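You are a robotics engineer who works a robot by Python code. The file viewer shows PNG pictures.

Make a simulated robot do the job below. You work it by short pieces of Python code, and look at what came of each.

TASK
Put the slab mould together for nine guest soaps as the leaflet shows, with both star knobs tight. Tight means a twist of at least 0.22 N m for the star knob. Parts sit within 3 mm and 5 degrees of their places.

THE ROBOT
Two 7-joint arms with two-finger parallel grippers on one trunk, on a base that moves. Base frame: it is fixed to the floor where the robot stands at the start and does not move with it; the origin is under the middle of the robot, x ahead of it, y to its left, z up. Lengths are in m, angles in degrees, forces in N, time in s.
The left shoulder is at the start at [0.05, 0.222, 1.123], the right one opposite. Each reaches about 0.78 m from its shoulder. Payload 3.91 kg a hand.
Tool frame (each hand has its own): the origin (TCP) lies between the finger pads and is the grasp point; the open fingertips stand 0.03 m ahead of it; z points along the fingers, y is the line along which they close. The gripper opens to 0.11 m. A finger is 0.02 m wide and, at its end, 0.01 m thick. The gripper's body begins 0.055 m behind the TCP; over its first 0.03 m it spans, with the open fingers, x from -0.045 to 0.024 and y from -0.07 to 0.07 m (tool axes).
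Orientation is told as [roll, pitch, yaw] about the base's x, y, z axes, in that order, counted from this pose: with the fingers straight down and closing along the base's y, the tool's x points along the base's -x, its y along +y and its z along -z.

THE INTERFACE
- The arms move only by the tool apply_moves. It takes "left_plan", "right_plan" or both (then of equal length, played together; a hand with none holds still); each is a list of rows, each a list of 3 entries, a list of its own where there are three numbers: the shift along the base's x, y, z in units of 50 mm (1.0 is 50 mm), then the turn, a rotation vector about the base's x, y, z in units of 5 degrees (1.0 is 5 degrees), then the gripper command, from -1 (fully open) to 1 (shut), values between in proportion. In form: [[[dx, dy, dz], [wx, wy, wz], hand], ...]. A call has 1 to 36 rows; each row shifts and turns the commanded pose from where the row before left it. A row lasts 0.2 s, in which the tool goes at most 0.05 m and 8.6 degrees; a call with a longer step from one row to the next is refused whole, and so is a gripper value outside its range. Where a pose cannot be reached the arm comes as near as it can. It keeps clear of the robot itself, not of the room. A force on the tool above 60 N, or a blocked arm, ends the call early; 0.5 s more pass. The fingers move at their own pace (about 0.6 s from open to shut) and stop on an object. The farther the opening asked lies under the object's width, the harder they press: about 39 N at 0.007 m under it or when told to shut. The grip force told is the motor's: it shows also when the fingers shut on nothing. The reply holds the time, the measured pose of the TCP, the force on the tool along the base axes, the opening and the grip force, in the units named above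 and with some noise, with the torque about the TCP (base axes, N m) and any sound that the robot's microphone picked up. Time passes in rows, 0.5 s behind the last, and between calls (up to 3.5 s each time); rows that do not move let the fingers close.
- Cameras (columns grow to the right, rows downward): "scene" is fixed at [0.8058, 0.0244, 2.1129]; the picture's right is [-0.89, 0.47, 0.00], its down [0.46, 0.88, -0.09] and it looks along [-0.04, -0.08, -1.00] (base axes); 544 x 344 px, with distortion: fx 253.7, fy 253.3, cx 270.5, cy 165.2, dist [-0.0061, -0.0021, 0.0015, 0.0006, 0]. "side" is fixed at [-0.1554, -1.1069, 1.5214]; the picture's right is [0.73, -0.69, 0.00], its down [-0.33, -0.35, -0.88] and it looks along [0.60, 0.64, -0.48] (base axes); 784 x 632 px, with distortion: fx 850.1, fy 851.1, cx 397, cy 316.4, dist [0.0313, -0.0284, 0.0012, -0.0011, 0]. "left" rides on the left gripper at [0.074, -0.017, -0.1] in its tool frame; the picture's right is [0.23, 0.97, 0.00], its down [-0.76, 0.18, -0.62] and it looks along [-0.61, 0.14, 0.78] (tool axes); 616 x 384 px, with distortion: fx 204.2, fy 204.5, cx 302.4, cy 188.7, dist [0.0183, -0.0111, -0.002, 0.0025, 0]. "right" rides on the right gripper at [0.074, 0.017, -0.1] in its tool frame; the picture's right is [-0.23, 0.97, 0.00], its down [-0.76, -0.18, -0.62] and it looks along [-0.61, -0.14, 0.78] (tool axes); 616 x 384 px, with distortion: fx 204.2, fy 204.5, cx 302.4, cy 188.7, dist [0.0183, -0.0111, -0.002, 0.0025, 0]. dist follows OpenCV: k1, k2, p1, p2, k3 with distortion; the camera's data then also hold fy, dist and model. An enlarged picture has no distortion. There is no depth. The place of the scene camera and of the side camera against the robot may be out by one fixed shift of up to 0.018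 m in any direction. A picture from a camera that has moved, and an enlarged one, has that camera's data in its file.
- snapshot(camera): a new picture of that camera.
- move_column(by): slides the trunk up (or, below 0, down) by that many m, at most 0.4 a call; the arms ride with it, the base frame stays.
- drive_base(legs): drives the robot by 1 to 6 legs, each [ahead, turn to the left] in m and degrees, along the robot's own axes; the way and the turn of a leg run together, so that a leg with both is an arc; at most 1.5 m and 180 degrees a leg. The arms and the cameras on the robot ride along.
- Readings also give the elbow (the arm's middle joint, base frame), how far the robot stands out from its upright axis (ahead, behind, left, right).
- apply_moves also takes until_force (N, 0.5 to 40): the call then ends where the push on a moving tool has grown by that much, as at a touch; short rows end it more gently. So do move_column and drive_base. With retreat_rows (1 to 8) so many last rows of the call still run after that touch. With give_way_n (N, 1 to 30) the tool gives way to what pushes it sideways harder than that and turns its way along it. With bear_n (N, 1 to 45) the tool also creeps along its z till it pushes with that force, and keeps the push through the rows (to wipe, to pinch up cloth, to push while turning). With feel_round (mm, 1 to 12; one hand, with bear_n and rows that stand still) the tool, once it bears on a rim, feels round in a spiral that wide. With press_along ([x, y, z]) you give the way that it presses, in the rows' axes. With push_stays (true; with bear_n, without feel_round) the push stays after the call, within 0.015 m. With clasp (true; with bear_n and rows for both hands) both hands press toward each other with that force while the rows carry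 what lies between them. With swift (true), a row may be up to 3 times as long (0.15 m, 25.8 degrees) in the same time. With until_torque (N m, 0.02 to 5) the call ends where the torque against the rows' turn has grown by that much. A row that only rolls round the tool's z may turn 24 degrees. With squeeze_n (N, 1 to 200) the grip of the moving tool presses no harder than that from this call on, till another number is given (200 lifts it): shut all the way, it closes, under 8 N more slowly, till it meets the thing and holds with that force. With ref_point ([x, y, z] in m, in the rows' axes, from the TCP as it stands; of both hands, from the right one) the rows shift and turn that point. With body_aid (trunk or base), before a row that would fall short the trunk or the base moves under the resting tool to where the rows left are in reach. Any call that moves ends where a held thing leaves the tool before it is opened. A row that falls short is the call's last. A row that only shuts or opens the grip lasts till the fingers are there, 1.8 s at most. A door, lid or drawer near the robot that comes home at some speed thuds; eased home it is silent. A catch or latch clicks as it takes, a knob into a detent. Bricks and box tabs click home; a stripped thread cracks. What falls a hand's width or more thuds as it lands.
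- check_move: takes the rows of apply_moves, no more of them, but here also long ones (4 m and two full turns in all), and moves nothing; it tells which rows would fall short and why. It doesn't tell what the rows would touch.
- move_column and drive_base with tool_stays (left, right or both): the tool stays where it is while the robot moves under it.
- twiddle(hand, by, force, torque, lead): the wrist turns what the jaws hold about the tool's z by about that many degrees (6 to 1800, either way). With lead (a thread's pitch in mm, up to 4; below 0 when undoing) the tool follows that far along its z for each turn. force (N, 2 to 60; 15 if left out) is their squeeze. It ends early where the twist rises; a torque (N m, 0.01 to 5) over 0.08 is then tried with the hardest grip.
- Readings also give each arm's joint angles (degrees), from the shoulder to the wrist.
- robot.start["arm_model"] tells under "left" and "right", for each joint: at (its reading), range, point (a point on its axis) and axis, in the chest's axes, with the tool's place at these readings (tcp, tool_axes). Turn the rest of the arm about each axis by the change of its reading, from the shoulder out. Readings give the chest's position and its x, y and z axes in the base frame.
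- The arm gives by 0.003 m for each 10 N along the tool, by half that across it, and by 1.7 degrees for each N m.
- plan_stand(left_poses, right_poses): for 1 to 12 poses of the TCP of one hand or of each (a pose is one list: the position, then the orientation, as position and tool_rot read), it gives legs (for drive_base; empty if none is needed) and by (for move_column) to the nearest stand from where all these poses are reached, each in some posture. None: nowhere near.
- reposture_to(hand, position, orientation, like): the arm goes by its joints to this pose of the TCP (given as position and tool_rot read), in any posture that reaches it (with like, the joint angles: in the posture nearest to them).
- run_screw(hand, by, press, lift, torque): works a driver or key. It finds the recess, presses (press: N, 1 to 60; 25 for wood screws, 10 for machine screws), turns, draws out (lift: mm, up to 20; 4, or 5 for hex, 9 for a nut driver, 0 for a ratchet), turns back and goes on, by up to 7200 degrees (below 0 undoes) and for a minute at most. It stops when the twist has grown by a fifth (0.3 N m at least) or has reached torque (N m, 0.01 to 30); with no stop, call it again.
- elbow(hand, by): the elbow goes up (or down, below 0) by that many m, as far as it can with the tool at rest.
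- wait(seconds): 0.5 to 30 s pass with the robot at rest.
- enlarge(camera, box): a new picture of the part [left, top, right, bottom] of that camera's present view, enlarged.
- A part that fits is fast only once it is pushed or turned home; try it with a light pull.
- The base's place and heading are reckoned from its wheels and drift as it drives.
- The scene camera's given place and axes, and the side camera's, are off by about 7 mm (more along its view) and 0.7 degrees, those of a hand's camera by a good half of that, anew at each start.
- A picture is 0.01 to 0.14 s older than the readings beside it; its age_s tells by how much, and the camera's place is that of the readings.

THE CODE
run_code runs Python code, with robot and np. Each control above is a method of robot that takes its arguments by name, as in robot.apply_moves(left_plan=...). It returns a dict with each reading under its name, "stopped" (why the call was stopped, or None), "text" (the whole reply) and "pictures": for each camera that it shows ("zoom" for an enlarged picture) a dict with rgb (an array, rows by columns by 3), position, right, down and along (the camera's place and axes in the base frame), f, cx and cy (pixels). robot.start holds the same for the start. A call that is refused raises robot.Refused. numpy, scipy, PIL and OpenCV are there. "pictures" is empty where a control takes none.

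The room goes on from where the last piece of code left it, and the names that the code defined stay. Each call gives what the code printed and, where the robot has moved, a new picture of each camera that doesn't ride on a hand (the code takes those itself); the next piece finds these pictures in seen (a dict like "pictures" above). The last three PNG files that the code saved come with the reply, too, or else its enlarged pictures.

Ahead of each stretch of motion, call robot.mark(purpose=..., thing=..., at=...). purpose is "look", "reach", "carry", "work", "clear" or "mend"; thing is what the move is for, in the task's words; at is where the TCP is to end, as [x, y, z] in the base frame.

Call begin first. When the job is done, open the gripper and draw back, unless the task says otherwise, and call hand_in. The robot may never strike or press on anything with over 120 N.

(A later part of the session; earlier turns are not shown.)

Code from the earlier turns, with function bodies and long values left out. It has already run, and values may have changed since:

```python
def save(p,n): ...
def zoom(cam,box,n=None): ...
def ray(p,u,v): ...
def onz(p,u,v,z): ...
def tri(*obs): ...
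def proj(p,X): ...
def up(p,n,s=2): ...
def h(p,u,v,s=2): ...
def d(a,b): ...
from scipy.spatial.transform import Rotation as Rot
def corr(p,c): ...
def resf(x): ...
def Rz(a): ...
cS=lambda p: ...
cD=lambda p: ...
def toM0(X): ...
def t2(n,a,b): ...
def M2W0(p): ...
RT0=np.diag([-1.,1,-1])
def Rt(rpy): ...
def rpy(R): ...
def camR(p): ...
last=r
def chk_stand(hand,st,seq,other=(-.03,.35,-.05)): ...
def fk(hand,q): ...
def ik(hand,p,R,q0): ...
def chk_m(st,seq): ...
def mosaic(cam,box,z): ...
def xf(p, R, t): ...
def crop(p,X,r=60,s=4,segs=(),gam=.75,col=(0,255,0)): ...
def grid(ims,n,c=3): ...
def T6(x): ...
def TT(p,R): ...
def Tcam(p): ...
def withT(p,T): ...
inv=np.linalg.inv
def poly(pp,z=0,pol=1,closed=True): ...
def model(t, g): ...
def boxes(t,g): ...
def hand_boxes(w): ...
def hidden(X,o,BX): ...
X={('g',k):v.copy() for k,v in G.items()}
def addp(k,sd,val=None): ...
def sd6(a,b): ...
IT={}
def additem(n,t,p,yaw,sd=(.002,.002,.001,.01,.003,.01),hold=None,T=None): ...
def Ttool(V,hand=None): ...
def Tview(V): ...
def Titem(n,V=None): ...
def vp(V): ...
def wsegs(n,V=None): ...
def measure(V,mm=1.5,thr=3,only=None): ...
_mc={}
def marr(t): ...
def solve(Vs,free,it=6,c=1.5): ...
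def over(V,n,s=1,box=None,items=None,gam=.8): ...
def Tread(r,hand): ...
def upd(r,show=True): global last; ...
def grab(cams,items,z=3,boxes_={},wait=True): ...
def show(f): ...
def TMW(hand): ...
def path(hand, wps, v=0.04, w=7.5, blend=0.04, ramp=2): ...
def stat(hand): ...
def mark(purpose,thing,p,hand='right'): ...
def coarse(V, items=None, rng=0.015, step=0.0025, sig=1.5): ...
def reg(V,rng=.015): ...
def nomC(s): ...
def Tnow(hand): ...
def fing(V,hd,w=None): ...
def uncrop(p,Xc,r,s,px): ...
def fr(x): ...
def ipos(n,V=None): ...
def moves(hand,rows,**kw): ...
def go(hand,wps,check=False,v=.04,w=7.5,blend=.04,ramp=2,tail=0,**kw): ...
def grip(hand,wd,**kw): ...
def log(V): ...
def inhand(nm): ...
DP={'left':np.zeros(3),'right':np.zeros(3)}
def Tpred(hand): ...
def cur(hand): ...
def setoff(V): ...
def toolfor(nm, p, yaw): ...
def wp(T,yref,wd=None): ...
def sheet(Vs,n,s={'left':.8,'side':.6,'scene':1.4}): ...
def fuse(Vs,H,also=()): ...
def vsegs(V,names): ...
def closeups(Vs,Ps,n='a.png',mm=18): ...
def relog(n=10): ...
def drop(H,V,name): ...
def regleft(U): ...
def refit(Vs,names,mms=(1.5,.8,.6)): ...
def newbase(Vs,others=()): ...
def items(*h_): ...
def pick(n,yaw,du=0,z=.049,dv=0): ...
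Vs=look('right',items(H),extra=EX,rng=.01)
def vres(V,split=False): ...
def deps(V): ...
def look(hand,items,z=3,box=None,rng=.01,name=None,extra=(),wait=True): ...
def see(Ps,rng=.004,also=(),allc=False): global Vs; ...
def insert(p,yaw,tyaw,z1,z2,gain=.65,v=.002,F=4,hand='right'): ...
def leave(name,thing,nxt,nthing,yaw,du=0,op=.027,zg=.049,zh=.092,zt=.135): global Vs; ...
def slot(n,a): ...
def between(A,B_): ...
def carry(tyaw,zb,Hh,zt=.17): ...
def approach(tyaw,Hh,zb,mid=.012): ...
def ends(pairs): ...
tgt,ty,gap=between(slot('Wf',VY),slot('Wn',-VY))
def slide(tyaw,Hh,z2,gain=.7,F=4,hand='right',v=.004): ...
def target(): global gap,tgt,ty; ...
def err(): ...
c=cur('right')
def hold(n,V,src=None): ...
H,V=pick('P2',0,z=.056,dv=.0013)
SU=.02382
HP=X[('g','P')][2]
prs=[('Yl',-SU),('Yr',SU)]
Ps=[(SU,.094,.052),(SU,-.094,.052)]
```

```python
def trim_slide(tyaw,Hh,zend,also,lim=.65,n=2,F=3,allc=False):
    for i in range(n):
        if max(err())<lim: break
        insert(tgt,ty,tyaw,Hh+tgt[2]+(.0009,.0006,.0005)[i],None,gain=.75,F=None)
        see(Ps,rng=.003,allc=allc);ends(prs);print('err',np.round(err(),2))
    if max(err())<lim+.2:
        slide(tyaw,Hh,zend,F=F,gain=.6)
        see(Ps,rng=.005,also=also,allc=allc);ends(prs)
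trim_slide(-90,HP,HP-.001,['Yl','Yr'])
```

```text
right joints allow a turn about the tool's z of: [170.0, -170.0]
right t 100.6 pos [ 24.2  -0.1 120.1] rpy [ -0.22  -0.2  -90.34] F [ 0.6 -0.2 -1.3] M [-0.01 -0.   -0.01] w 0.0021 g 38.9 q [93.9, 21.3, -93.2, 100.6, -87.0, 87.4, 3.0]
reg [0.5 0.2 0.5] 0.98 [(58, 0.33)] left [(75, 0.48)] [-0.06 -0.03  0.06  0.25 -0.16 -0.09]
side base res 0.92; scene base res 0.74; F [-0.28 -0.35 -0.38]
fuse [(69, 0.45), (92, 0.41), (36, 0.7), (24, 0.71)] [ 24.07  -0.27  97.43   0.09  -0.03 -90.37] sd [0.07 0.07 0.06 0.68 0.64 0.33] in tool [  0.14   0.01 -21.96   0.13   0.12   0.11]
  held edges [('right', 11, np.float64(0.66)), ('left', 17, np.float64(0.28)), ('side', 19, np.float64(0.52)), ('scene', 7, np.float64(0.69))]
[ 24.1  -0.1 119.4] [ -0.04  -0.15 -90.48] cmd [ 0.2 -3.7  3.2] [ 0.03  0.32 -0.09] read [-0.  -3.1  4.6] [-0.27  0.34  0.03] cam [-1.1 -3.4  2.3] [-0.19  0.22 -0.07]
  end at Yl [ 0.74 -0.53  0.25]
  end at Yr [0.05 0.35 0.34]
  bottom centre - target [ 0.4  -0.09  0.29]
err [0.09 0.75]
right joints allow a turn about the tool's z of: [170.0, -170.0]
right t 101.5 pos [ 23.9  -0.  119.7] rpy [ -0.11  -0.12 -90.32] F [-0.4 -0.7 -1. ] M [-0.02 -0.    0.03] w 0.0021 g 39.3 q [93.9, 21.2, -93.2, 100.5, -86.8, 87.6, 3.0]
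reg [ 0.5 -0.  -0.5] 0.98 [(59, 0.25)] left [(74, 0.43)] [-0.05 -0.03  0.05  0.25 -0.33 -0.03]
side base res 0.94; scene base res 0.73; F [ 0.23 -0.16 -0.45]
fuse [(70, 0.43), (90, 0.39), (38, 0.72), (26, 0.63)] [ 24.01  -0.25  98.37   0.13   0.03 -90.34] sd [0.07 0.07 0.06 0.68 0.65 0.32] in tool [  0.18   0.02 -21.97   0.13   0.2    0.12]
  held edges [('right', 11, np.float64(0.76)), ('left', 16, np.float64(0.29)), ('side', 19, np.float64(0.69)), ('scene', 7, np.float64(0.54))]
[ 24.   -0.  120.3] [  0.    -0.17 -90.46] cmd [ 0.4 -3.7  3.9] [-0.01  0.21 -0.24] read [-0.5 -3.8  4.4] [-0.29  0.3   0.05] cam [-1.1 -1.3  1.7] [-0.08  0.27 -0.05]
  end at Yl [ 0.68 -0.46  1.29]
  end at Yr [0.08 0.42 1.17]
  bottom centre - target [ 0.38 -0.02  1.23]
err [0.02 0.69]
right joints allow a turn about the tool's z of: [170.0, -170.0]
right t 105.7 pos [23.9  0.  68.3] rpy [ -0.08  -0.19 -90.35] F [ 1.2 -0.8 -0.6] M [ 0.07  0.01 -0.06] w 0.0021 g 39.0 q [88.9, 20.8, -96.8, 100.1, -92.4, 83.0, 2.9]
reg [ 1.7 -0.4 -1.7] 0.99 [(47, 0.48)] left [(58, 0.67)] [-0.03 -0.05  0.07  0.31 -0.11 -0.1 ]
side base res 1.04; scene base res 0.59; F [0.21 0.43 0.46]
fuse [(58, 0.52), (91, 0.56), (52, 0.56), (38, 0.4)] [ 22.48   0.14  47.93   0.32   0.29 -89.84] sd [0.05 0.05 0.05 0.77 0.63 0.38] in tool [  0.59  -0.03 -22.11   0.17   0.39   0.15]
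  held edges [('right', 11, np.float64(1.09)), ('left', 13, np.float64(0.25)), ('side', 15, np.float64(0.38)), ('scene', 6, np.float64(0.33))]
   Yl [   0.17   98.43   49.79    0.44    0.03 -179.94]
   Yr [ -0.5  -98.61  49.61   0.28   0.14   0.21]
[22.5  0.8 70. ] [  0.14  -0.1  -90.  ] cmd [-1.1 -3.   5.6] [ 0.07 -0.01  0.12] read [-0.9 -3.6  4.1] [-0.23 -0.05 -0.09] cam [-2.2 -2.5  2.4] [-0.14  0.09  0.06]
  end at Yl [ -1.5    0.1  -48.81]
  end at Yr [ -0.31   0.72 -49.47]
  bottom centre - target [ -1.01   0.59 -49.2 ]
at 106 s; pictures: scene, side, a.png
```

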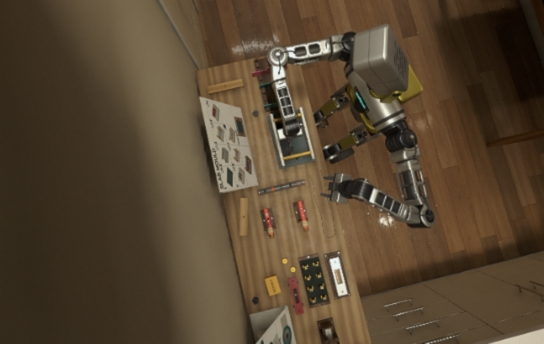

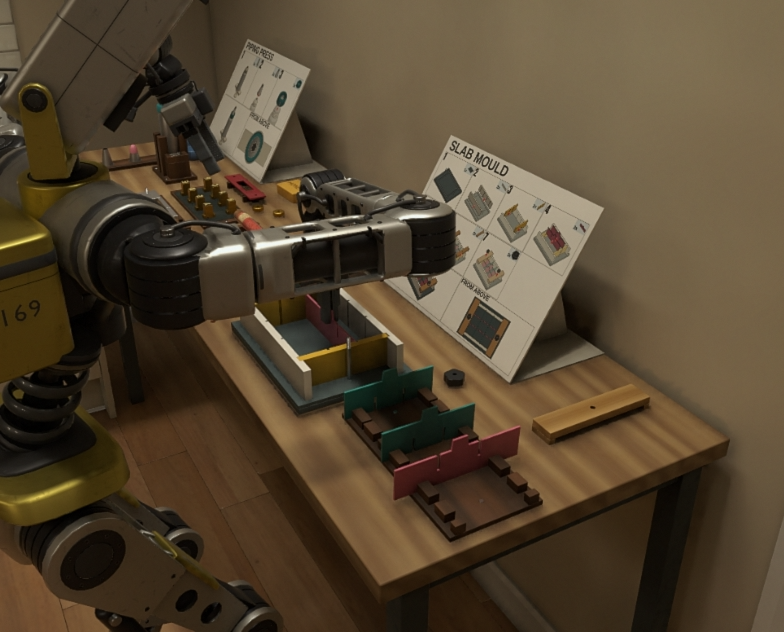

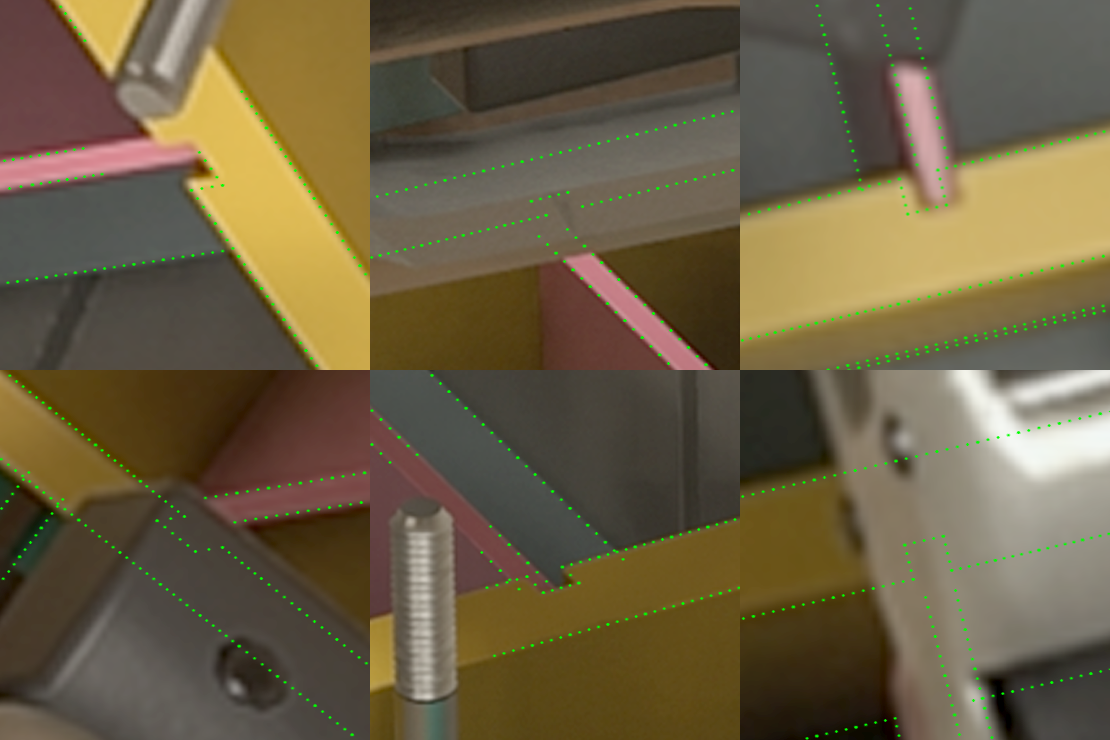

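```python
_model=model
def model(t,g):
    S=_model(t,g)
    if t in('W','Y'):
        a,w=(g[5],g[6]) if t=='W' else (g[3],g[4])
        for sa in(1,-1):
            for sb in(1,-1): S.append(([sa*a+sb*w,g[1],-.001],[sa*a+sb*w,g[1],-.03],0,[0,1,0]))
    return S
_mc.clear()
c=cur('right');go('right',[(c[0]+.0009,c[1]-.0002,c[2],c[5],None,tuple(c[3:5]))],ramp=0);DP['right'][2]-=.001
X[('i','Yl')][0]+=.0006
leave('Pf','long divider','P1','second long divider',0,op=.02,zg=.056,zh=.097)
relog(1);closeups(Vs[1::2],Ps,'b.png')
```

```text
right joints allow a turn about the tool's z of: [170.0, -170.0]
right t 106.7 pos [23.4  0.6 70. ] rpy [  0.14  -0.1  -90.  ] F [ 1.   0.7 -0.3] M [ 0.09 -0.01  0.02] w 0.0021 g 38.9 q [88.9, 21.1, -96.7, 100.2, -92.4, 83.0, 2.7]
right joints allow a turn about the tool's z of: [170.0, -170.0]
right t 107.3 pos [23.4  0.6 69. ] rpy [  0.14  -0.1  -90.  ] F [ 0.1  0.3 -0.1] M [ 0.01 -0.03  0.03] w 0.0202 g 0.0 q [88.9, 21.1, -96.7, 100.2, -92.4, 83.0, 2.7]
right joints allow a turn about the tool's z of: [310.0, -30.0]
right t 111.0 pos [  27.1 -375.7   97. ] rpy [ 0.06 -0.08  0.  ] F [-0.6  1.2  0.1] M [ 0.01 -0.02 -0.04] w 0.0202 g 0.0 q [89.2, 91.4, -92.5, 119.8, -91.2, 87.2, -138.3]
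reg [ 0.  -1.7  0.8] 0.92 [(91, 0.55)] left [(90, 0.6)] [-0.05 -0.01  0.05  0.39 -0.25  0.07]
side base res 1.27; scene base res 0.58; F [ 0.07 -0.11  0.37]
[(91, 0.47), (206, 0.43), (71, 0.47), (108, 0.6)]
   base40 [-0.01  0.01  0.01 -0.   -0.    0.02] sd [0.04 0.04 0.01 0.01 0.01 0.37]
   Wn [-76.43  -0.15  49.99   0.32   0.01 -89.98] sd [0.09 0.04 0.08 1.78 0.54 0.31]
   Wf [76.25 -0.46 49.78 -0.08 -0.03 90.01] sd [0.07 0.04 0.05 1.98 0.43 0.38]
   Yl [  -1.19   98.37   49.67    0.43    0.01 -179.99] sd [0.1  0.04 0.04 2.52 0.67 1.  ]
   Yr [ -0.78 -99.03  49.53   0.04   0.07  -0.01] sd [0.09 0.1  0.11 3.78 1.84 1.93]
   Pf [ 23.25  -1.07  48.03   0.05   0.06 -89.94] sd [0.17 0.06 0.09 2.07 1.49 1.04]
[  27.4 -374.    96.4] [0.05 0.02 0.02] cmd [-0.7 -1.2  4. ] [0.06 0.09 0.14] read [-0.8 -1.8  2.9] [-0.18 -0.28  0.03] cam [-1.5  0.4  1.8] [-0.08 -0.19  0.09]
at 112 s; pictures: scene, side, a.png, b.png
```

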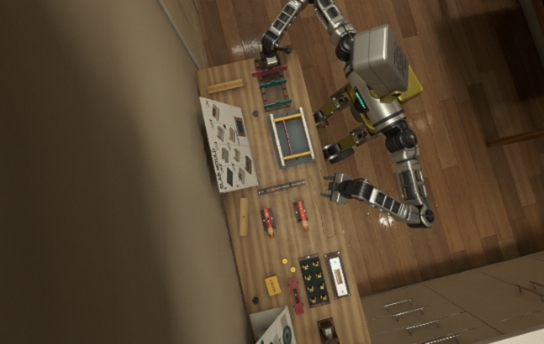

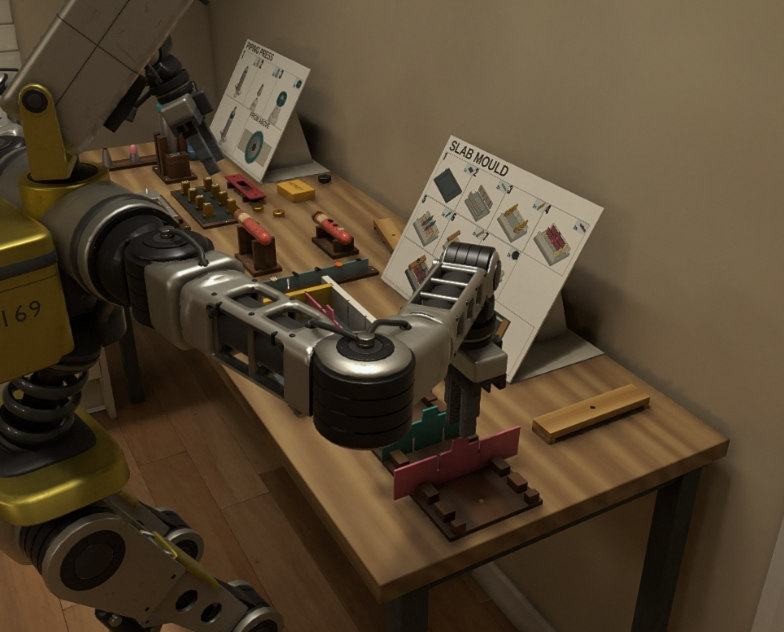

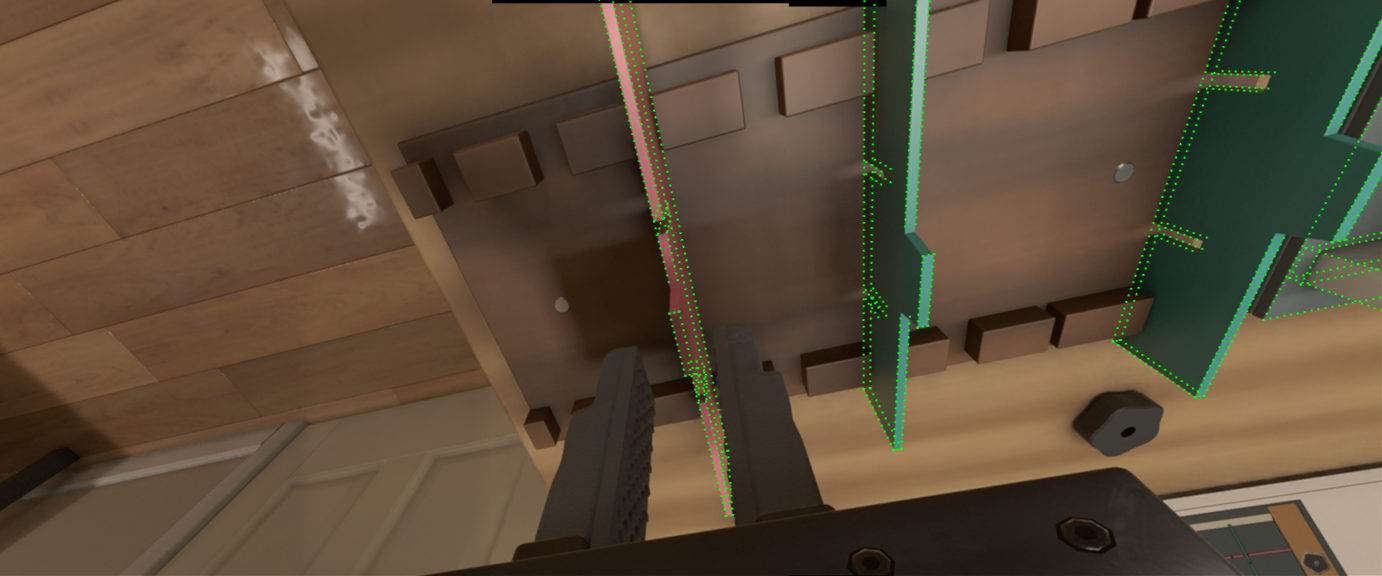

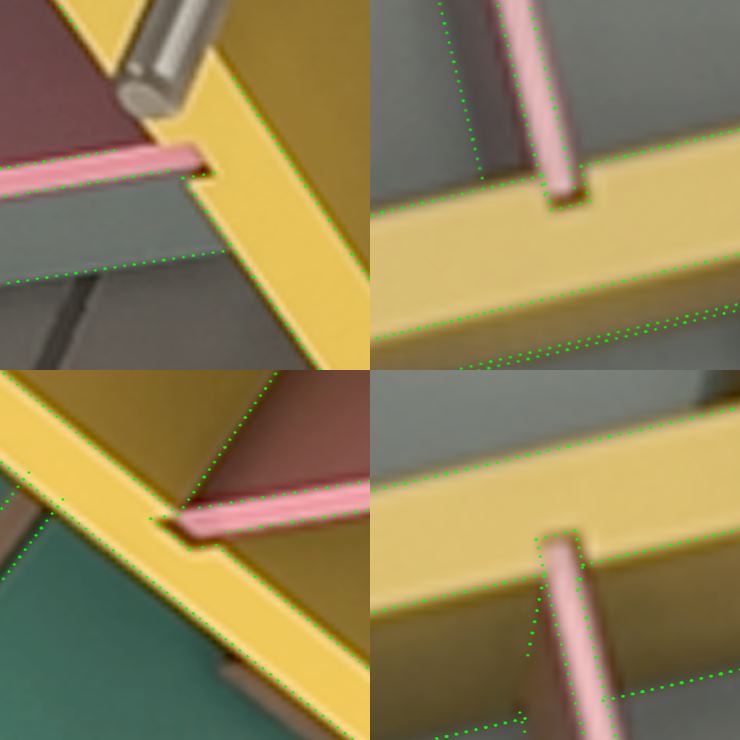

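```python
H,V=pick('P1',0,z=.056,dv=.0013)
assert .001<last['right_gripper_width']<.005
prs=[('Yl',SU),('Yr',-SU)];target();mark('carry','second long divider',toolfor(H,[*tgt[:2],HP],ty)[:3,3]);DPM=np.array([-.0003,-.0034,.004])
carry(-90,.057,HP,zt=.175)
Ps=[(-SU,.094,.052),(-SU,-.094,.052)]
see(Ps,rng=.006,also=['Yl','Yr','Pf']);target();ends(prs)
insert(tgt,ty,-90,HP+tgt[2]+.004,HP+tgt[2]+.0015,gain=.75,v=.004,F=None)
see(Ps,also=['Yl','Yr']);target();ends(prs);print(err())
```

```text
right joints allow a turn about the tool's z of: [300.0, -30.0]
right t 112.8 pos [  27.9 -372.3   56. ] rpy [ 0. -0.  0.] F [-1.3 -0.1  0.1] M [-0.    0.    0.02] w 0.0202 g 0.2 q [84.3, 90.2, -95.8, 119.3, -95.3, 80.0, -137.1]
reg [ 0.4 -1.2  0. ] 0.91 [(67, 0.49)] F [-0.15 -0.11  0.13]
[  26.7 -371.    56.4] [ 0.06  0.05 -0.02] cmd [-2.   0.   4.4] [0.12 0.15 0.12] read [-0.  -0.   4.2] [-0.16 -0.25 -0.01] cam [-0.6 -0.8  2.2] [-0.15 -0.27 -0.01]
right joints allow a turn about the tool's z of: [310.0, -30.0]
right t 113.9 pos [  26.7 -372.3   56.4] rpy [ 0. -0.  0.] F [0.2 0.1 0.1] M [ 0.04  0.   -0.01] w 0.0018 g 38.9 q [84.3, 90.2, -95.7, 118.9, -95.2, 80.0, -137.4]
reg [-1. -0. -0.] 0.87 [(44, 0.48)] F [ 0.27 -0.03  0.52]
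[  27.3 -372.2   56.6] [ 0.07 -0.01 -0.06] cmd [-1.4  0.1  4.6] [0.19 0.14 0.06] read [-0.4 -1.8  4.4] [-0.16 -0.31 -0.05] cam [-2.6  1.   2.3] [-0.12 -0.23 -0.06]
held [(55, 0.48)] [  27.84 -372.38   34.89    0.29    0.04   -0.01] in tool [  0.56  -0.2  -21.69   0.22   0.04   0.04]
target [-24.8038  -0.3312  49.6405] -89.87 185.55
right joints allow a turn about the tool's z of: [160.0, -180.0]
right t 118.5 pos [-25.6   3.7 126.6] rpy [ -0.55   0.   -89.91] F [ 0.3  0.7 -0.2] M [-0.02  0.    0.01] w 0.0018 g 39.1 q [97.2, 20.5, -94.9, 109.3, -84.0, 85.4, 11.6]
reg [-0.5  3.5 -0.5] 0.96 [(87, 0.56)] left [(44, 0.41)] [-0.02 -0.01  0.06  0.24 -0.17 -0.14]
side base res 0.9; scene base res 0.61; F [ 0.24 -0.05 -0.39]
fuse [(98, 0.54), (109, 0.29), (93, 0.48), (53, 0.56)] [-24.85   0.04 105.41  -0.43   0.02 -89.72] sd [0.08 0.07 0.05 0.65 0.66 0.31] in tool [  0.39  -0.03 -21.71   0.2    0.15   0.13]
  held edges [('right', 11, np.float64(0.6)), ('left', 22, np.float64(0.31)), ('side', 19, np.float64(0.4)), ('scene', 6, np.float64(0.97))]
   Yl [  -0.9    98.39   49.72    0.44   -0.01 -180.  ]
   Yr [ -0.73 -98.83  49.75   0.04   0.02   0.01]
   Pf [ 23.26  -1.15  48.04   0.02  -0.05 -89.99]
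[-24.6   0.5 127.1] [ -0.63  -0.13 -89.85] cmd [-0.4 -3.2  5.1] [0.05 0.22 0.13] read [-0.7 -3.   2.8] [-0.16  0.43 -0.14] cam [-0.8 -2.4  2.8] [-0.24  0.28  0.  ]
target [-24.6371  -0.2224  49.7663] -89.95 185.39
  end at Yl [-0.92 -0.16  8.31]
  end at Yr [-0.2   0.7   8.26]
  bottom centre - target [-0.56  0.27  8.28]
right joints allow a turn about the tool's z of: [160.0, -180.0]
right t 119.6 pos [-24.5   0.3 120.3] rpy [ -0.31  -0.14 -90.02] F [-0.   0.4 -0.4] M [ 0.    0.03 -0.05] w 0.0018 g 38.9 q [96.5, 20.5, -95.5, 109.3, -85.0, 84.7, 12.0]
reg [ 0.3 -0.   0. ] 0.97 [(83, 0.63)] left [(43, 0.38)] [-0.03 -0.02  0.06  0.23 -0.19 -0.07]
side base res 0.89; scene base res 0.59; F [-0.27  0.33 -0.21]
fuse [(94, 0.56), (92, 0.34), (72, 0.55), (49, 0.6)] [-24.35  -0.13  98.36  -0.4    0.   -90.24] sd [0.07 0.05 0.05 0.56 0.68 0.27] in tool [  0.45  -0.03 -21.73   0.23   0.11   0.11]
  held edges [('right', 11, np.float64(0.59)), ('left', 22, np.float64(0.3)), ('side', 21, np.float64(0.54)), ('scene', 7, np.float64(0.94))]
   Yl [  -0.9    98.41   49.72    0.42   -0.   -179.97]
   Yr [ -0.74 -98.84  49.75   0.08   0.01  -0.01]
[-24.1   0.4 120.1] [ -0.62  -0.11 -90.35] cmd [ 0.1 -3.1  4.8] [ 0.09  0.54 -0.21] read [-0.2 -4.1  4.2] [-0.13  0.32 -0.05] cam [-0.4 -3.5  3.8] [-0.21  0.35  0.01]
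target [-24.6386  -0.2203  49.7669] -89.95 185.4
  end at Yl [ 0.42 -0.35  1.24]
  end at Yr [-0.5   0.53  1.23]
  bottom centre - target [-0.04  0.09  1.24]
(np.float64(0.09064831992172673), np.float64(0.5157879503751974))
at 120 s; pictures: scene, side, a.png
```

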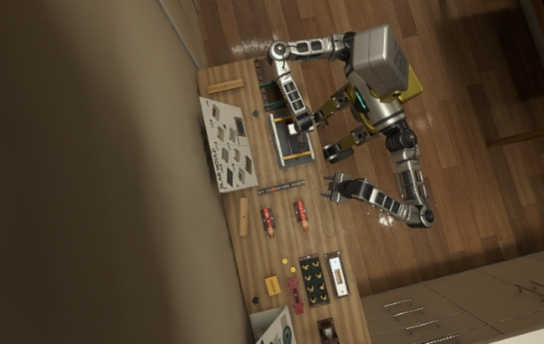

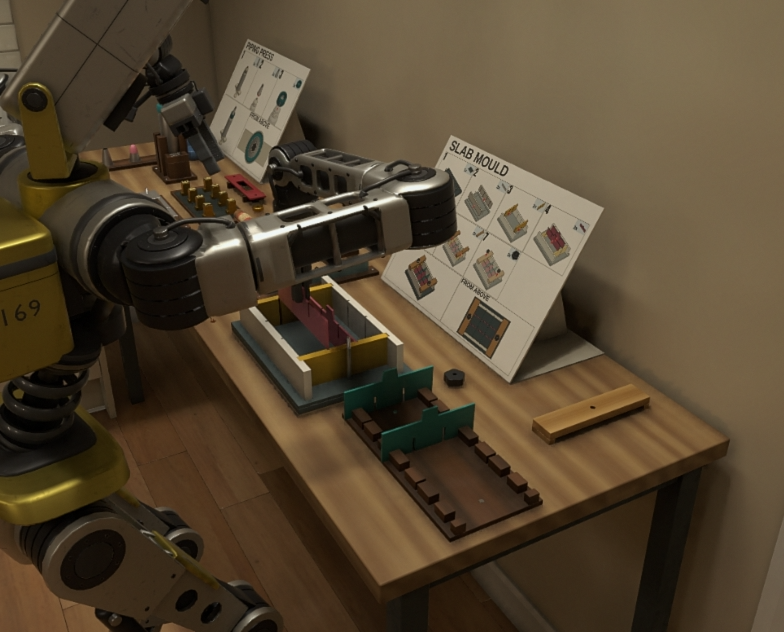

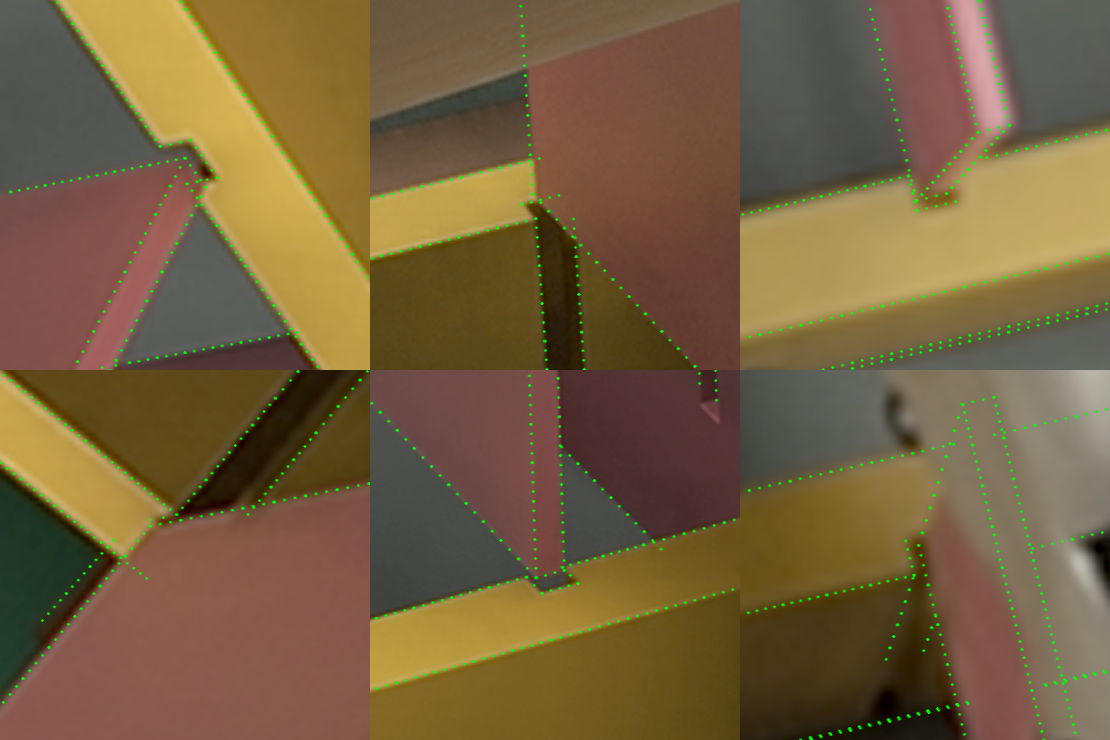

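```python
def slide(tyaw,Hh,z2,gain=.7,F=4,hand='right',v=.004,drift=(0,0)):
    c=cur(hand);zc=Titem(H,Vs[0])[2,3];a=wp(toolfor(H,[*tgt[:2],zc],ty),tyaw);q=np.r_[a[:3],a[5],a[3]];g=c+gain*(q-c)
    rows,E=path(hand,[(g[0],g[1],g[2]-.0003,g[5],None,(g[3],g[4]))],ramp=0);left=zc-z2-.0003;Rw=TMW(hand)[:3,:3].T;tot=max(left-.0068,1e-3)
    for i,s in enumerate([.0006,.0012,.002,.003]+[v]*30):
        s=min(s,left);left-=s;dr=np.array(drift)*s/tot*(i>3)
        if s>1e-5: rows.append([(Rw@np.r_[dr,-s]/.05).tolist(),[0,0,0],1])
    r=moves(hand,rows,until_force=F);stat(hand);return r
slide(-90,HP,HP-.001,F=3,gain=.6,drift=(.0008,0))
see(Ps,rng=.005,also=['Yl','Yr','Pf']);ends(prs)
```

```text
STOPPED: stopped in row 17 (right hand): the force on the tool changed by as much as was asked; the commanded pose now lies on the row's line, as far along as the tool got
right joints allow a turn about the tool's z of: [160.0, -180.0]
stopped in row 17 (right hand): the force on the tool changed by as much as was asked; the commanded pose now lies on the row's line, as far along as the tool got
right t 124.1 pos [-23.3   1.5  70.4] rpy [ -0.34   0.21 -90.22] F [-0.1 -0.   0.5] M [ 0.06 -0.    0.01] w 0.0018 g 38.8 q [91.4, 19.9, -99.9, 109.0, -92.0, 80.5, 12.3]
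reg [0.8 1.7 1.3] 0.98 [(74, 0.51)] left [(24, 0.33)] [-0.11 -0.14  0.11 -0.13  0.01 -0.01]
side base res 0.87; scene base res 0.63; F [0.17 0.15 0.19]
fuse [(85, 0.6), (66, 0.23), (85, 0.42), (53, 0.4)] [-24.02  -0.59  48.13   0.15   0.17 -89.66] sd [0.05 0.04 0.04 0.64 0.76 0.34] in tool [  0.72  -0.04 -21.55   0.21   0.3    0.17]
  held edges [('right', 11, np.float64(0.89)), ('left', 12, np.float64(0.27)), ('side', 17, np.float64(0.31)), ('scene', 6, np.float64(0.5))]
   Yl [  -1.12   98.46   49.75    0.59    0.05 -179.91]
   Yr [ -0.15 -99.01  49.88   0.25   0.05   0.04]
   Pf [ 23.23  -1.21  48.05   0.04   0.02 -89.92]
[-24.    0.2  69.7] [ -0.06  -0.13 -89.83] cmd [-0.6 -4.4  4.1] [-0.26  0.26  0.18] read [-0.5 -4.5  4. ] [-0.16  0.26  0.08] cam [-1.8 -3.   2.7] [-0.21  0.28 -0.01]
  end at Yl [  0.49  -0.69 -48.75]
  end at Yr [  0.61   0.4  -49.43]
  bottom centre - target [  0.74  -0.23 -49.  ]
at 125 s; pictures: scene, side, a.png
```

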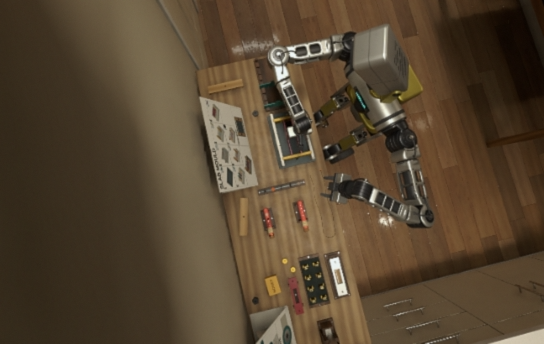

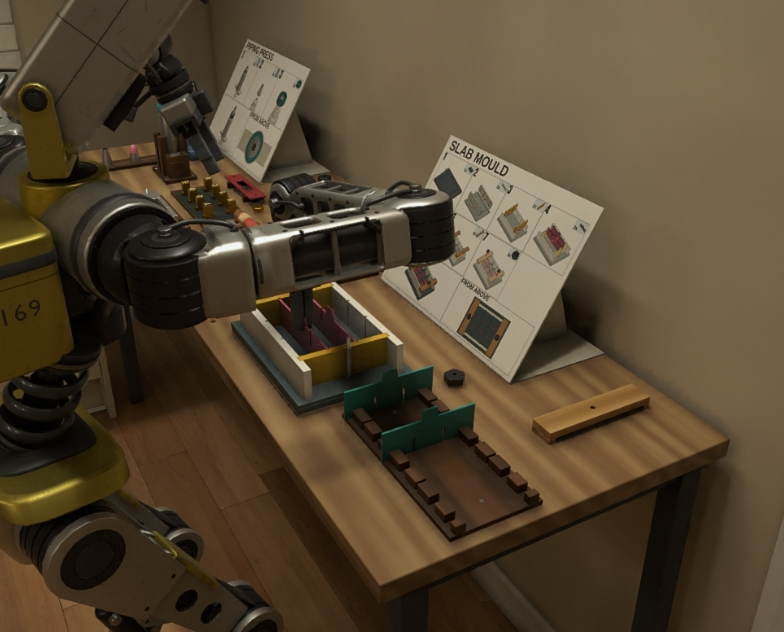

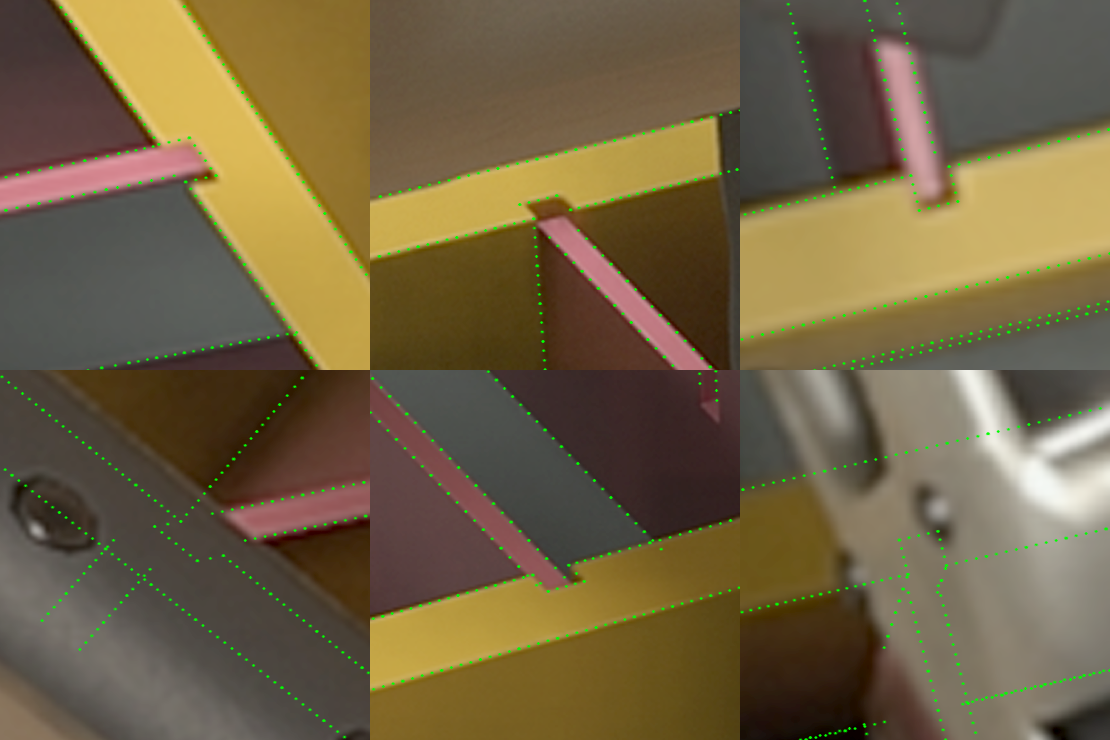

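```python
leave('Pn','second long divider','G2','cross divider',0,op=.02,zg=.056,zh=.097)
relog(1)
assert np.abs(cur('right')[:2]-Titem('G2')[:2,3]).max()<.004
H,V=pick('G2',0,z=.056,dv=.0013)
assert .001<last['right_gripper_width']<.005
SV=.03128;HG=X[('g','G')][2]
prs=[('Wn',-SV),('Wf',SV)];target();mark('carry','cross divider',toolfor(H,[*tgt[:2],HG],ty)[:3,3]);DPM=np.array([-.001,-.0035,.004])
carry(0,.057,HG,zt=.175)
Ps=[(-.072,SV,.052),(.072,SV,.052)]
see(Ps,rng=.006,also=['Wn','Wf','Pn','Pf'],allc=True);target();ends(prs);print(err());over(Vs[0],'b.png',.8)
```

```text
right joints allow a turn about the tool's z of: [160.0, -180.0]
right t 125.2 pos [-24.    0.2  69.7] rpy [ -0.06  -0.13 -89.83] F [-0.   0.   0.4] M [-0.01 -0.02  0.  ] w 0.02 g 0.0 q [91.4, 19.9, -99.9, 109.0, -92.0, 80.5, 12.4]
right joints allow a turn about the tool's z of: [270.0, -60.0]
right t 128.8 pos [  27.6 -193.5   97. ] rpy [ 0.    0.52 -0.  ] F [-0.3  0.2  0.2] M [-0.02  0.05  0.03] w 0.02 g 0.1 q [91.6, 59.6, -95.1, 122.3, -90.9, 86.4, -103.5]
reg [ 0.8 -0.8 -0.8] 0.94 [(137, 0.59)] left [(68, 0.48)] [-0.06 -0.05  0.05  0.37 -0.17 -0.07]
side base res 0.6; scene base res 0.62; F [-0.03  0.18  0.3 ]
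[(137, 0.48), (206, 0.38), (80, 0.45), (123, 0.65)]
   base46 [-0.04 -0.06  0.01 -0.   -0.    0.  ] sd [0.03 0.04 0.01 0.01 0.01 0.38]
   Wn [-76.35  -0.36  49.87   0.15   0.03 -89.98] sd [0.06 0.03 0.05 1.49 0.51 0.27]
   Wf [76.24 -0.38 49.75 -0.37 -0.02 90.04] sd [0.04 0.04 0.06 2.21 0.61 0.48]
   Yl [  -1.05   98.46   49.81    0.62    0.05 -179.91] sd [0.25 0.07 0.08 2.74 0.95 1.25]
   Yr [ -0.11 -98.86  49.76  -0.11   0.04   0.  ] sd [0.04 0.03 0.03 2.98 0.74 0.72]
   Pf [ 23.21  -0.95  48.09   0.1    0.11 -89.88] sd [0.15 0.05 0.09 1.29 1.57 0.88]
   Pn [-24.    -0.92  48.18   0.03   0.11 -89.76] sd [0.16 0.04 0.09 1.46 1.41 0.63]
[  26.5 -192.2   98.1] [-0.08  0.03 -0.34] cmd [-1.6 -3.2  5.2] [-0.34 -0.23 -0.16] read [-1.8 -1.7  2.9] [-0.11 -0.27  0.17] cam [-2.7 -2.3  2.9] [-0.14 -0.2   0.07]
right joints allow a turn about the tool's z of: [270.0, -60.0]
right t 130.5 pos [  27.9 -188.5   56. ] rpy [-0.  0.  0.] F [0.5 0.4 0.7] M [-0.02 -0.01  0.03] w 0.02 g 0.1 q [86.3, 57.9, -97.7, 120.6, -96.9, 81.7, -103.5]
reg [-0.8 -0.4  0.4] 0.92 [(111, 0.78)] F [0.16 0.22 0.1 ]
[  28.6 -187.9   55.8] [-0.05 -0.01  0.18] cmd [-0.9 -2.6  5. ] [-0.39 -0.24  0.02] read [-0.6 -2.1  3.3] [-0.17 -0.22 -0.02] cam [-2.4 -0.3  3. ] [-0.11 -0.22  0.05]
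right joints allow a turn about the tool's z of: [270.0, -60.0]
right t 131.5 pos [  28.6 -187.9   55.8] rpy [-0.05 -0.01  0.18] F [-0.1  0.1  0.6] M [-0.03  0.02 -0.01] w 0.0021 g 38.9 q [86.4, 58.0, -97.6, 120.6, -96.9, 81.7, -103.5]
reg [-0.   0.3 -0. ] 0.92 [(90, 0.67)] F [ 0.25  0.2  -0.1 ]
[  28.6 -188.    55.9] [-0.   -0.02  0.18] cmd [-0.9 -2.7  5.1] [-0.34 -0.25  0.02] read [-0.6 -2.1  3.3] [-0.12 -0.22 -0.01] cam [-2.4 -0.5  3. ] [-0.07 -0.2   0.06]
held [(103, 0.66)] [  28.03 -188.24   34.93   -0.19    0.06    0.22] in tool [ -0.62  -0.2  -21.01  -0.19   0.08   0.04]
target [-0.0726 30.9092 49.8134] -0.01 140.71
right joints allow a turn about the tool's z of: [290.0, -90.0]
right t 135.0 pos [  0.6  31.9 126.5] rpy [ 0.19 -0.08 -0.05] F [-0.2  0.  -0.1] M [ 0.04  0.   -0.02] w 0.0021 g 39.1 q [95.5, 15.4, -93.3, 99.2, -84.9, 87.0, -83.2]
reg [-0.  1. -0.] 0.95 [(185, 0.61)] left [(50, 0.59)] [-0.03 -0.11  0.09  0.2  -0.18 -0.13]
side base res 1.09; scene base res 0.68; F [-0.17  0.03 -0.25]
fuse [(198, 0.56), (154, 0.45), (166, 0.5), (55, 0.73)] [ -0.28  30.61 105.08  -0.06  -0.08   0.21] sd [0.04 0.03 0.04 0.17 0.39 0.15] in tool [ -0.72  -0.23 -21.1   -0.11   0.08   0.03]
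  held edges [('right', 12, np.float64(0.77)), ('left', 25, np.float64(0.65)), ('side', 25, np.float64(0.53)), ('scene', 7, np.float64(0.16))]
   Wn [-76.31  -0.4   49.82   0.14   0.02 -89.97]
   Wf [76.24 -0.36 49.77 -0.01 -0.04 90.06]
   Pn [-23.83  -0.48  47.85   0.03   0.04 -89.77]
   Pf [ 23.42  -1.04  47.75   0.09   0.13 -89.88]
[  0.4  30.8 126.2] [ 0.04 -0.17  0.18] cmd [-1.1 -3.7  4.9] [-0.49 -0.33  0.26] read [-0.3 -3.2  4.6] [-0.28 -0.37  0.09] cam [-1.8 -2.6  2.4] [-0.05 -0.21  0.08]
target [-0.0609 30.8971 49.8133] 0.01 140.67
  end at Wn [ 0.26 -0.58  7.81]
  end at Wf [-0.57 -0.1   8.08]
  bottom centre - target [-0.15 -0.34  7.95]
(np.float64(0.15237905744749924), np.float64(0.5947934140002443))
at 135 s; pictures: scene, side, a.png, b.png
```

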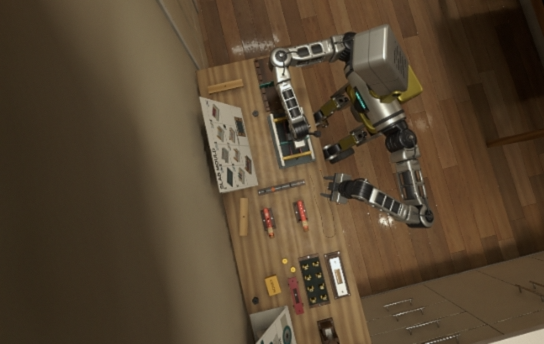

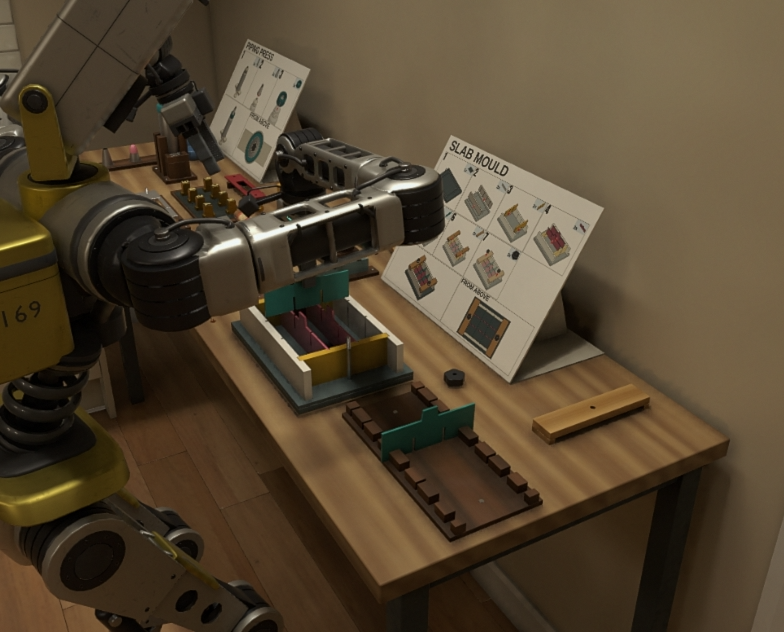

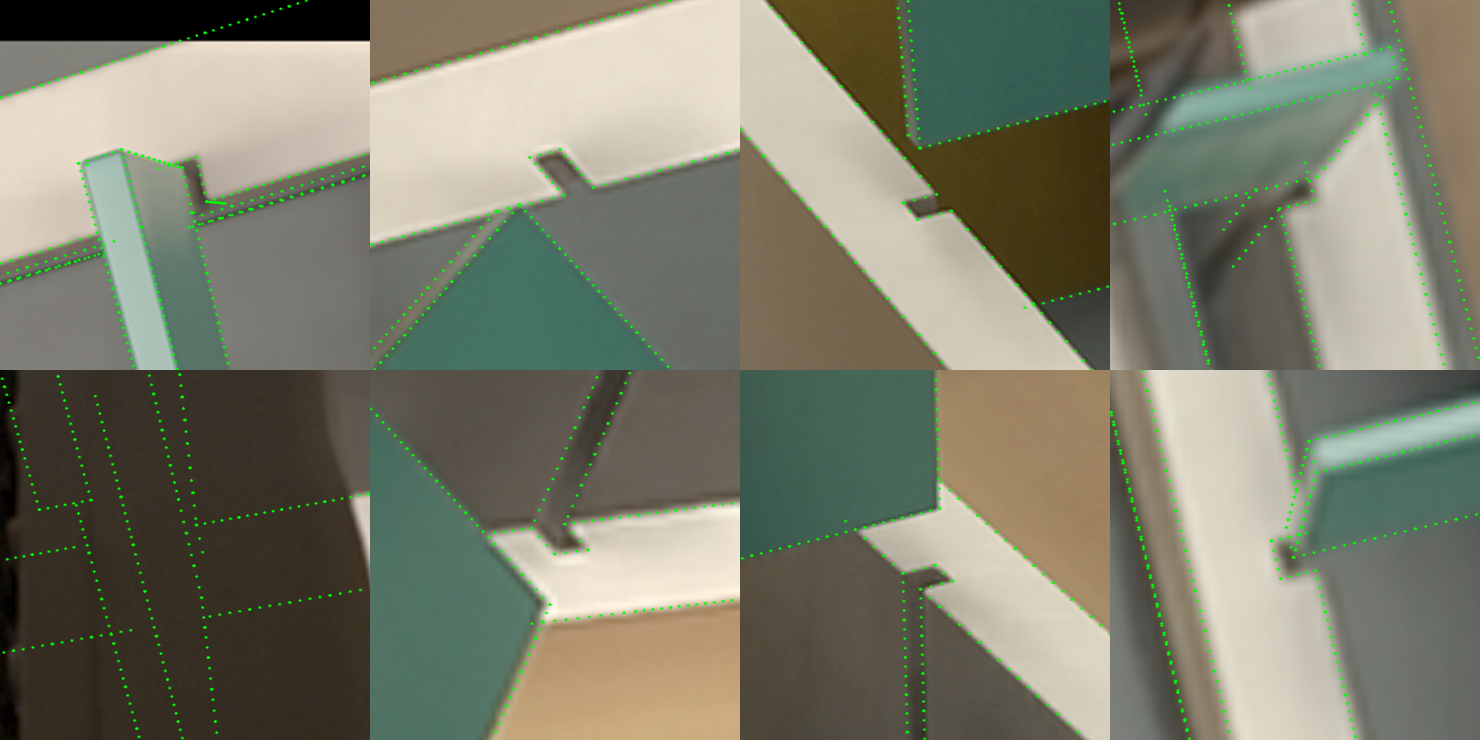

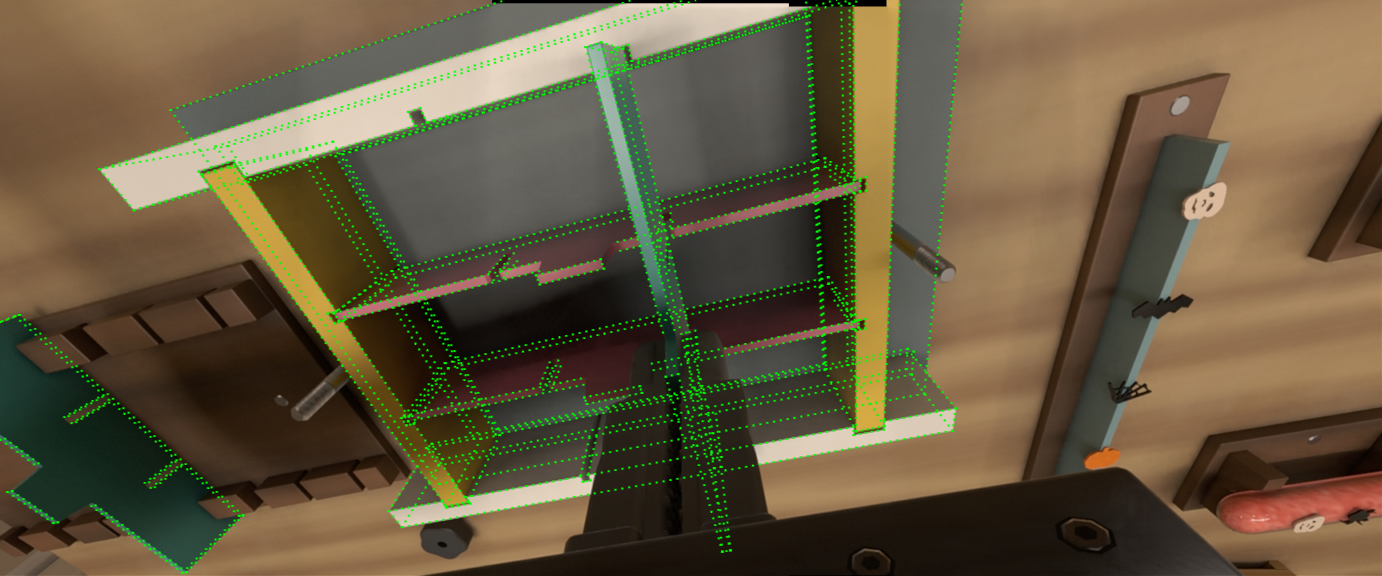

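```python
insert(tgt,ty,0,HG+tgt[2]+.004,HG+tgt[2]+.0012,gain=.6,v=.004,F=None)
see(Ps,allc=True);ends(prs);print(err())
trim_slide(0,HG,HG-.0005,['Wn','Wf','Pn','Pf'],lim=.75,allc=True)
```

```text
right joints allow a turn about the tool's z of: [290.0, -90.0]
right t 136.1 pos [  0.5  31.  119.4] rpy [ 0.08 -0.12  0.06] F [0.5 0.1 1.2] M [-0.03  0.02 -0.  ] w 0.0021 g 39.0 q [94.7, 15.6, -93.8, 99.4, -85.9, 86.1, -82.8]
reg [-1.   0.7 -0. ] 0.95 [(186, 0.52)] left [(50, 0.6)] [-0.04 -0.09  0.08  0.2  -0.22 -0.08]
side base res 1.09; scene base res 0.95; F [ 0.01 -0.53 -0.24]
fuse [(198, 0.53), (73, 0.6), (53, 0.67), (24, 0.59)] [ 0.47 30.43 98.01  0.27 -0.08 -0.2 ] sd [0.03 0.02 0.03 0.15 0.34 0.12] in tool [ -0.72  -0.21 -21.16  -0.13   0.15  -0.01]
  held edges [('right', 12, np.float64(1.02)), ('left', 23, np.float64(0.6)), ('side', 30, np.float64(0.36)), ('scene', 6, np.float64(0.15))]
[  1.1  30.5 119.2] [ 0.4  -0.22 -0.19] cmd [-0.6 -4.2  4.6] [-0.17 -0.44  0.  ] read [ 0.5 -4.5  4.3] [-0.03 -0.23  0.02] cam [-1.8 -3.3  2.6] [-0.16 -0.26  0.01]
  end at Wn [1.01 0.01 0.76]
  end at Wf [ 0.18 -0.51  1.  ]
  bottom centre - target [ 0.6  -0.25  0.88]
(np.float64(0.5977478505938827), np.float64(0.5166121008897676))
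right joints allow a turn about the tool's z of: [250.0, -90.0]
right t 140.2 pos [ 0.8 30.8 68. ] rpy [ 0.23 -0.18 -0.07] F [0.  0.7 0.4] M [-0.01  0.11 -0.  ] w 0.0021 g 38.7 q [90.3, 15.1, -98.7, 98.8, -90.9, 80.8, -82.6]
reg [ 0.   0.4 -0.8] 0.94 [(139, 0.93)] left [(42, 0.58)] [-0.07 -0.05  0.07  0.27 -0.29  0.05]
side base res 1.0; scene base res 0.76; F [ 0.28 -0.03  0.53]
fuse [(155, 0.53), (134, 0.3), (150, 0.4), (64, 0.86)] [ 0.09 30.64 47.87  0.27  0.03 -0.1 ] sd [0.02 0.03 0.03 0.28 0.39 0.17] in tool [ -0.8   -0.22 -21.17  -0.12   0.19   0.03]
  held edges [('right', 10, np.float64(0.67)), ('left', 10, np.float64(0.27)), ('side', 14, np.float64(0.31)), ('scene', 6, np.float64(0.31))]
   Wn [-76.31  -0.23  49.83   0.28   0.04 -89.97]
   Wf [76.19 -0.59 49.78  0.16 -0.04 90.07]
   Pn [-23.71  -0.36  47.83   0.01   0.07 -89.8 ]
   Pf [ 24.02  -0.65  47.73  -0.01   0.03 -89.82]
[ 0.8 30.7 69. ] [ 0.39 -0.16 -0.14] cmd [-0.5 -4.3  5.7] [-0.02 -0.42 -0.07] read [-1.5 -3.5  4.3] [-0.04 -0.26 -0.03] cam [-2.4 -3.5  3.3] [-0.17 -0.37  0.01]
  end at Wn [  0.54  -0.06 -49.3 ]
  end at Wf [ -0.23   0.06 -49.3 ]
  bottom centre - target [  0.13  -0.03 -49.26]
at 141 s; pictures: scene, side, a.png
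```

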